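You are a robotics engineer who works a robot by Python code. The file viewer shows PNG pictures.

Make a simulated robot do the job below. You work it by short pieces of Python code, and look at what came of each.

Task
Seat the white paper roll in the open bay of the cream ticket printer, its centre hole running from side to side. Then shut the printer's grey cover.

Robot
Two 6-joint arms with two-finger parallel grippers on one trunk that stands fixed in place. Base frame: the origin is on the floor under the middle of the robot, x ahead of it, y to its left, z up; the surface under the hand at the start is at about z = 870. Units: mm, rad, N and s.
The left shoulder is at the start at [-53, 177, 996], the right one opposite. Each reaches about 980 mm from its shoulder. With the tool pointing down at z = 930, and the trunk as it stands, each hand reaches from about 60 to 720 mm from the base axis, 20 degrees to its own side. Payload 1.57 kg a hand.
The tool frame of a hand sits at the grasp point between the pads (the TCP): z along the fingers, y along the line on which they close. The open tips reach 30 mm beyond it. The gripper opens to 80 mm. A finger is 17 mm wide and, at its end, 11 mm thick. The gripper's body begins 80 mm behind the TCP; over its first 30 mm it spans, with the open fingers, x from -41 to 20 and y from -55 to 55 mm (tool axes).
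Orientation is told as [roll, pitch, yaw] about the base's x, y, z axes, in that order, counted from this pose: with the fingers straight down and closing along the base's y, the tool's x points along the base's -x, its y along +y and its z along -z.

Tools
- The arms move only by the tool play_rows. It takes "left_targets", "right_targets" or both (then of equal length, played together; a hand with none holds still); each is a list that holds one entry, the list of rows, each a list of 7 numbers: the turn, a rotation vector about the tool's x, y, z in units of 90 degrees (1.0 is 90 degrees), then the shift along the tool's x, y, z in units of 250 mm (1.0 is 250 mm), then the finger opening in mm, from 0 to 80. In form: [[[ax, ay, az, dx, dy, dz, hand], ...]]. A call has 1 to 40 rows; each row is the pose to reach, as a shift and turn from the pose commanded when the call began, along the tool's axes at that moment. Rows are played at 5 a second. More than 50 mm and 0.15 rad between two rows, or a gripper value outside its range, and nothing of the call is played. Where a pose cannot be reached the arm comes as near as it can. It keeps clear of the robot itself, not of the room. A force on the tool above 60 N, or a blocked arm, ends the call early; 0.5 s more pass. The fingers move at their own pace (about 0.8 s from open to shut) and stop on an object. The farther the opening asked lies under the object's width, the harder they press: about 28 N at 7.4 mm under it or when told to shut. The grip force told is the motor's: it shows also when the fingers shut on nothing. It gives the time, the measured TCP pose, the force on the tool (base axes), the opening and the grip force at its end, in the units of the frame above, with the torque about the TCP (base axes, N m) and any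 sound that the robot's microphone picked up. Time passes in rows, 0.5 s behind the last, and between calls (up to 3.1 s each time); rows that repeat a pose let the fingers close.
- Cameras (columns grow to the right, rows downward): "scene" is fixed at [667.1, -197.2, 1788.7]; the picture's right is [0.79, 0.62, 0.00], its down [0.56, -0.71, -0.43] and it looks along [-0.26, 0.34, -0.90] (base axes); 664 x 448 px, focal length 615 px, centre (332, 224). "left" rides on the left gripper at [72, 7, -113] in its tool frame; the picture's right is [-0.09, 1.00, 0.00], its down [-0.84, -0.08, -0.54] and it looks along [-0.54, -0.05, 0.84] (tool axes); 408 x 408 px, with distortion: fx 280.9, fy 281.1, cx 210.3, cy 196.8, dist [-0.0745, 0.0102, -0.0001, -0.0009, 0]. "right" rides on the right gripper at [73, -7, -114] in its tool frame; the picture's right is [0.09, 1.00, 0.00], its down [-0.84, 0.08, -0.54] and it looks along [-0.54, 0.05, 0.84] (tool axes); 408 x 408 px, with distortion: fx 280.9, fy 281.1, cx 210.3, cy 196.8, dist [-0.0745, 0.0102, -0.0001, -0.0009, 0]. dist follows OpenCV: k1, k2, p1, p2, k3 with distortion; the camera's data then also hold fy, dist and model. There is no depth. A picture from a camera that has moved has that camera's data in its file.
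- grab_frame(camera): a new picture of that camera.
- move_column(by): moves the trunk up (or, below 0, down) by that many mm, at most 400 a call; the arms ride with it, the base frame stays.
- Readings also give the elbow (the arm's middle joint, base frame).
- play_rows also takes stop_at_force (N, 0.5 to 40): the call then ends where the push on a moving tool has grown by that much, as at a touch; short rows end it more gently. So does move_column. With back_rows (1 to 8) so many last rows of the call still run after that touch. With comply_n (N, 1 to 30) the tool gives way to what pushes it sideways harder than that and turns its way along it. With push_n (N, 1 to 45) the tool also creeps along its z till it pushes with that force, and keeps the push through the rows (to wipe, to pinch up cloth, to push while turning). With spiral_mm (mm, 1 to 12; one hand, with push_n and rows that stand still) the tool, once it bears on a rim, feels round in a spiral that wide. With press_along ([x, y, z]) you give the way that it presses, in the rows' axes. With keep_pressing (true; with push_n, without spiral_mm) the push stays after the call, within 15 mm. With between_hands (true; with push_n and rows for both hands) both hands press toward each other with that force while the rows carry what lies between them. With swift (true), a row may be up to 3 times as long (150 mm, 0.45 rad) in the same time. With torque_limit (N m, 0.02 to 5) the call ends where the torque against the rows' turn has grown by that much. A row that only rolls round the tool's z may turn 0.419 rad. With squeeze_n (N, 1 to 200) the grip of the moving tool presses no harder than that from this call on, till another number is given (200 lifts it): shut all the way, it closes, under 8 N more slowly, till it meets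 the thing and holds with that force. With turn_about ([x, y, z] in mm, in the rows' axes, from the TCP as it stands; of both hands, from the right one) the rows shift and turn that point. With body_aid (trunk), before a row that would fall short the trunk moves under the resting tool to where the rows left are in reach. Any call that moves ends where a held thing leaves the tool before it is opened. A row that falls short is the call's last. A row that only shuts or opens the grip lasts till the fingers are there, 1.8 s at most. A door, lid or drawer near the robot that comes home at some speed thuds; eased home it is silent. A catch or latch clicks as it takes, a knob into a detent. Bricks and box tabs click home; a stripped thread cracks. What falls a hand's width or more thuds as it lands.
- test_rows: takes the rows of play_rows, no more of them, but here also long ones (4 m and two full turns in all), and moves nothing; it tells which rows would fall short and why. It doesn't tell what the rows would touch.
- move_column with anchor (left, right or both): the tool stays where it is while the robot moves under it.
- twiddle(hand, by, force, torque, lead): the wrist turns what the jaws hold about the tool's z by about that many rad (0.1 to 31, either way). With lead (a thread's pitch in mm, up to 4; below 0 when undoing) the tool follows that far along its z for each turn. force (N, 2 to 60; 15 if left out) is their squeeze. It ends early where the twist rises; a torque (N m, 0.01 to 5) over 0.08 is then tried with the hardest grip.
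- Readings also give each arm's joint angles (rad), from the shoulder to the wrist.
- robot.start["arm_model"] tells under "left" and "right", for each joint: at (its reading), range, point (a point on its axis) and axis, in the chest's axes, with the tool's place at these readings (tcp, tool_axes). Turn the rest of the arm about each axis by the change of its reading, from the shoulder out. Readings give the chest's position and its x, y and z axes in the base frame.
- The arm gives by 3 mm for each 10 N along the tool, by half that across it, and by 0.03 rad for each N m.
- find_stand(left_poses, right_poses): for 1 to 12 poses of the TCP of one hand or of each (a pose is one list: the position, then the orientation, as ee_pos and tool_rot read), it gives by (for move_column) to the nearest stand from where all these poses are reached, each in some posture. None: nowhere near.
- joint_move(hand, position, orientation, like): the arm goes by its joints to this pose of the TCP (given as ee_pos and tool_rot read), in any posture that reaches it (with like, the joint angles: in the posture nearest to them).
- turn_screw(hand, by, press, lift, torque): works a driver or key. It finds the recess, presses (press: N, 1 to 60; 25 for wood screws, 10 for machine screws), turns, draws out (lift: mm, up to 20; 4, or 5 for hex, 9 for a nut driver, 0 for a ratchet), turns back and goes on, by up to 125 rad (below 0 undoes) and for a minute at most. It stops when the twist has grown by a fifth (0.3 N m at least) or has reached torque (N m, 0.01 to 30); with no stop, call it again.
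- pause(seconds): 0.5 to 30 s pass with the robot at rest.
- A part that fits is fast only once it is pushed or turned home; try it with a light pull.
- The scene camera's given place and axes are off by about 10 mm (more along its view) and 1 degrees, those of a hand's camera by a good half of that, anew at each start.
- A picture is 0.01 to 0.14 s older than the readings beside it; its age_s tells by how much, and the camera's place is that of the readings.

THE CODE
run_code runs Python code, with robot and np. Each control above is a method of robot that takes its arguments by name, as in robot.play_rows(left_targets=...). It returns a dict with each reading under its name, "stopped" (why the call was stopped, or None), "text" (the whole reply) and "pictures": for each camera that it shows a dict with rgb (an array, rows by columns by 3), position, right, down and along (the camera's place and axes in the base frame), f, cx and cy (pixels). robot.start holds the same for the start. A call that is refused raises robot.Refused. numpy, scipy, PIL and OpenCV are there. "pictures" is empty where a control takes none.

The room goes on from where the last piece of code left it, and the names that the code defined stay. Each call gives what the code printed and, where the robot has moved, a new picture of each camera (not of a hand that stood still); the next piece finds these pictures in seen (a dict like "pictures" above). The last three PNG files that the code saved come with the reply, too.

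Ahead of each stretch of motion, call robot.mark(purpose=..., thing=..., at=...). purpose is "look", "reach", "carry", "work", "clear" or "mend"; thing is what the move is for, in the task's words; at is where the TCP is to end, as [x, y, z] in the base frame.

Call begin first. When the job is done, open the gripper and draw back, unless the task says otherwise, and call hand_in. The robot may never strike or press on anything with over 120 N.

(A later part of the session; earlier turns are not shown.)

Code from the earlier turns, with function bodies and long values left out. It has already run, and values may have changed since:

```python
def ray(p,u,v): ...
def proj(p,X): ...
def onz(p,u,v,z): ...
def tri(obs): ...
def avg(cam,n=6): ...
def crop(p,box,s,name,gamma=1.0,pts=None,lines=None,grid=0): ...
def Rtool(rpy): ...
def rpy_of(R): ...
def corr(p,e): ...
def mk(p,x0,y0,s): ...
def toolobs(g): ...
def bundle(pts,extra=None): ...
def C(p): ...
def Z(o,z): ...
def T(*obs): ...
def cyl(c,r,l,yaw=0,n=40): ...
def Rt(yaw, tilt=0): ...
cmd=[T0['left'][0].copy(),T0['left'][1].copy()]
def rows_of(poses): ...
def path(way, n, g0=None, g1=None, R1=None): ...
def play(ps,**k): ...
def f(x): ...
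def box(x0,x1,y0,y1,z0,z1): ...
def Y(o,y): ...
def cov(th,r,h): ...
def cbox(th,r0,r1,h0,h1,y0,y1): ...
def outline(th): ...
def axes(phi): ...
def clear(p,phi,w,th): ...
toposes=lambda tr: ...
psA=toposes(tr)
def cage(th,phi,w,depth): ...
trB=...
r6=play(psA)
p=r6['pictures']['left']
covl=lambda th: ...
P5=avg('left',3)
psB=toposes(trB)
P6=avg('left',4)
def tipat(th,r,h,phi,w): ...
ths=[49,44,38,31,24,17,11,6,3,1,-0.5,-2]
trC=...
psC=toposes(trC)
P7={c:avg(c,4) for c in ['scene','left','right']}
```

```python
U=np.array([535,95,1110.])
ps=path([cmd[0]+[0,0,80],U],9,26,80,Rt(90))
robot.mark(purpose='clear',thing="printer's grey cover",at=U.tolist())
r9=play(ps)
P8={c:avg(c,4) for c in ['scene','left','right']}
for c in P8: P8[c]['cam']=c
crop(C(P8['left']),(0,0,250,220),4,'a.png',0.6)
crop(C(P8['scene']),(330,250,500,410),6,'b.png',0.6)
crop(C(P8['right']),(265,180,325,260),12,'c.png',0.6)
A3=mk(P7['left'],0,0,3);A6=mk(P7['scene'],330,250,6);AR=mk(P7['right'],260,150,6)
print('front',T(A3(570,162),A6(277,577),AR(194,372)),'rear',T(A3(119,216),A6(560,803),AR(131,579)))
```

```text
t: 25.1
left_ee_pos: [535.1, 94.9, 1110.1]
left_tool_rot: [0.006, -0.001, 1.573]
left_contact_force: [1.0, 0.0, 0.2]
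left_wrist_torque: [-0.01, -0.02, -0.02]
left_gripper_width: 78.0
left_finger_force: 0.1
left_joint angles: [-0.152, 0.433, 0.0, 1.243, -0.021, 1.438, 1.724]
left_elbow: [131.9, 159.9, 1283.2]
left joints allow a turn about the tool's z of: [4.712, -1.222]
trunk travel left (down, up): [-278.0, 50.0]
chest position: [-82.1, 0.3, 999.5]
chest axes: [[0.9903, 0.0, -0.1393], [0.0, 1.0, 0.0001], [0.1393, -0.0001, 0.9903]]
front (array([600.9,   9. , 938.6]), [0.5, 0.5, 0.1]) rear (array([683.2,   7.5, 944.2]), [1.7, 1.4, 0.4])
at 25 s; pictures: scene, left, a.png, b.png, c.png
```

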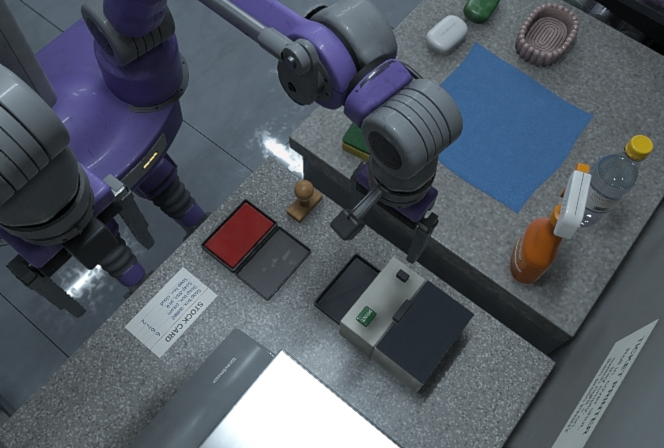

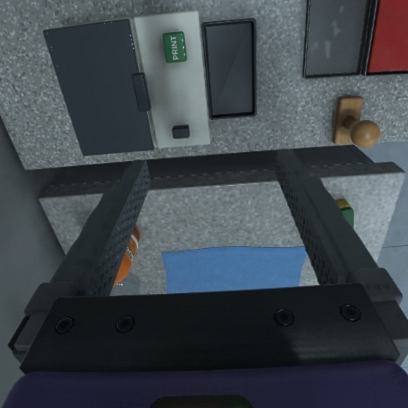

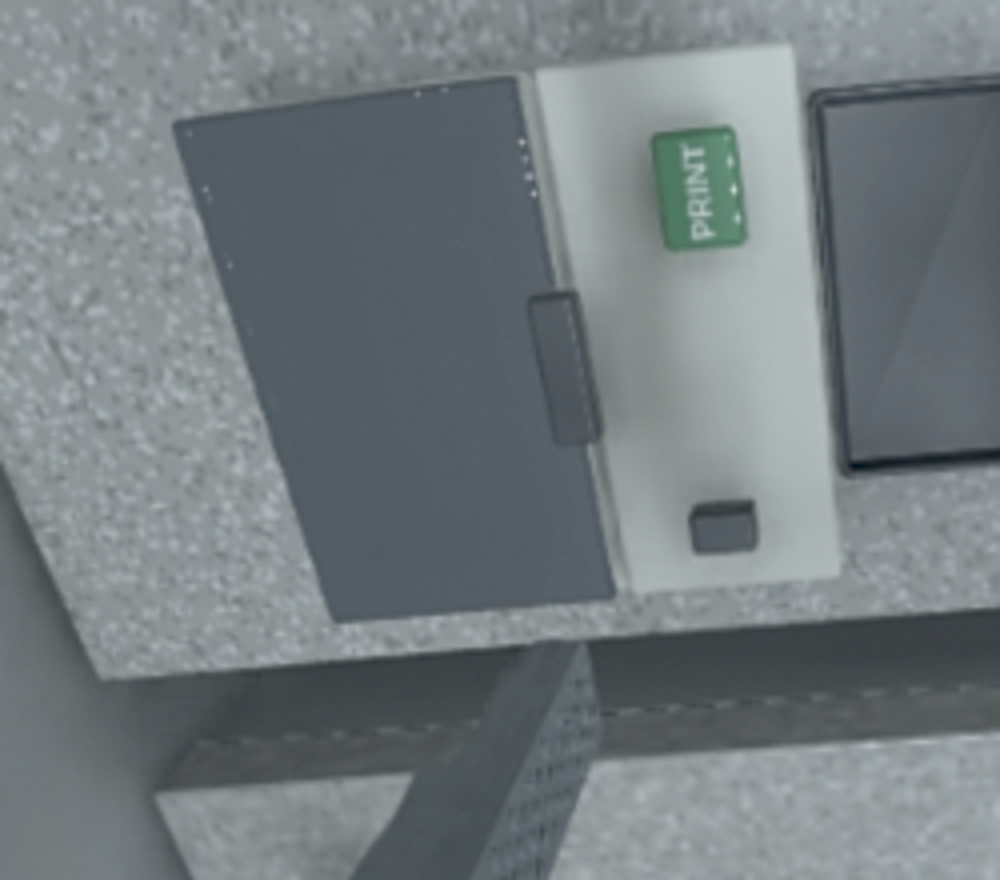

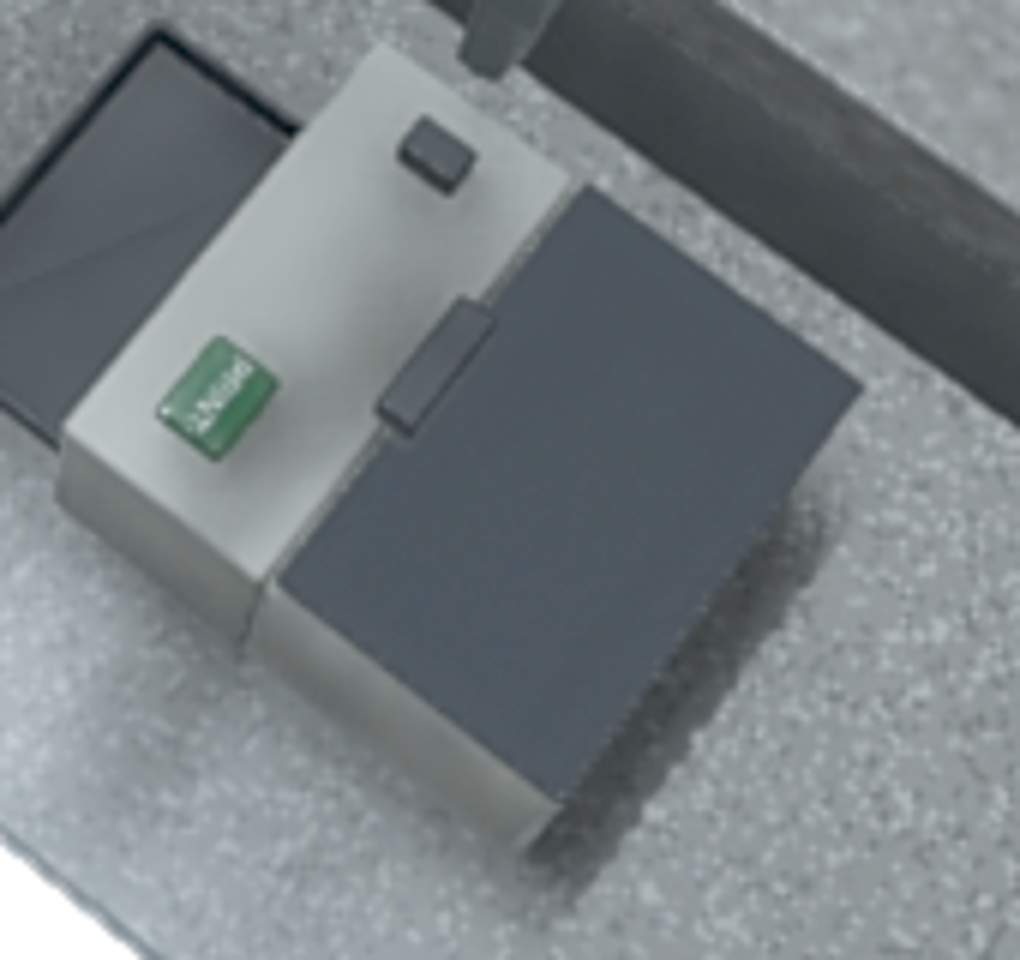

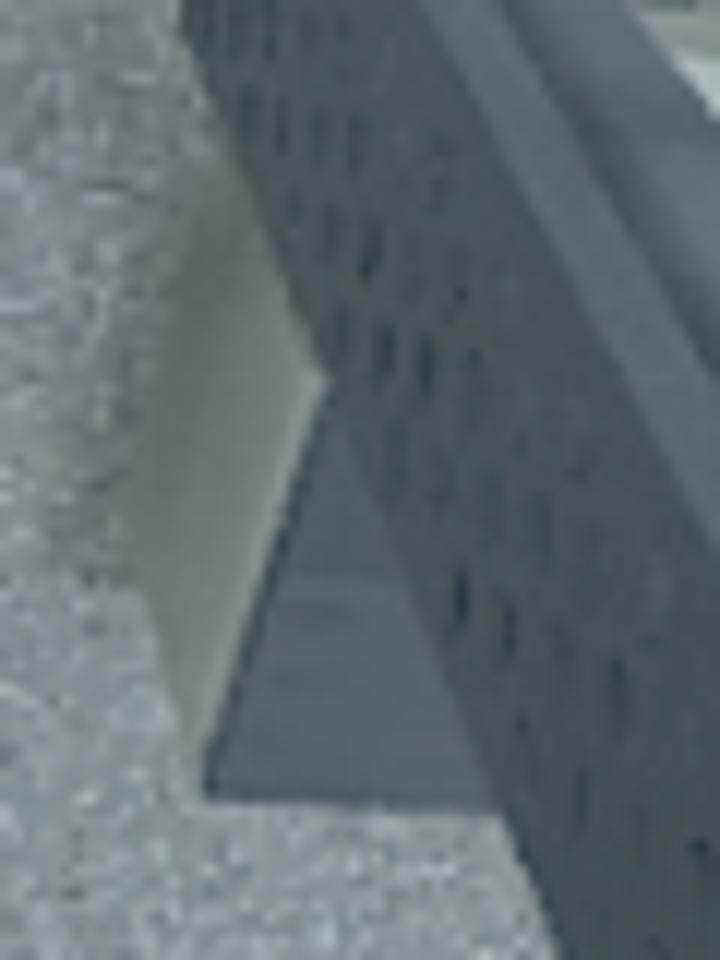

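Request:
hand_in()

```text
Handed in.
```

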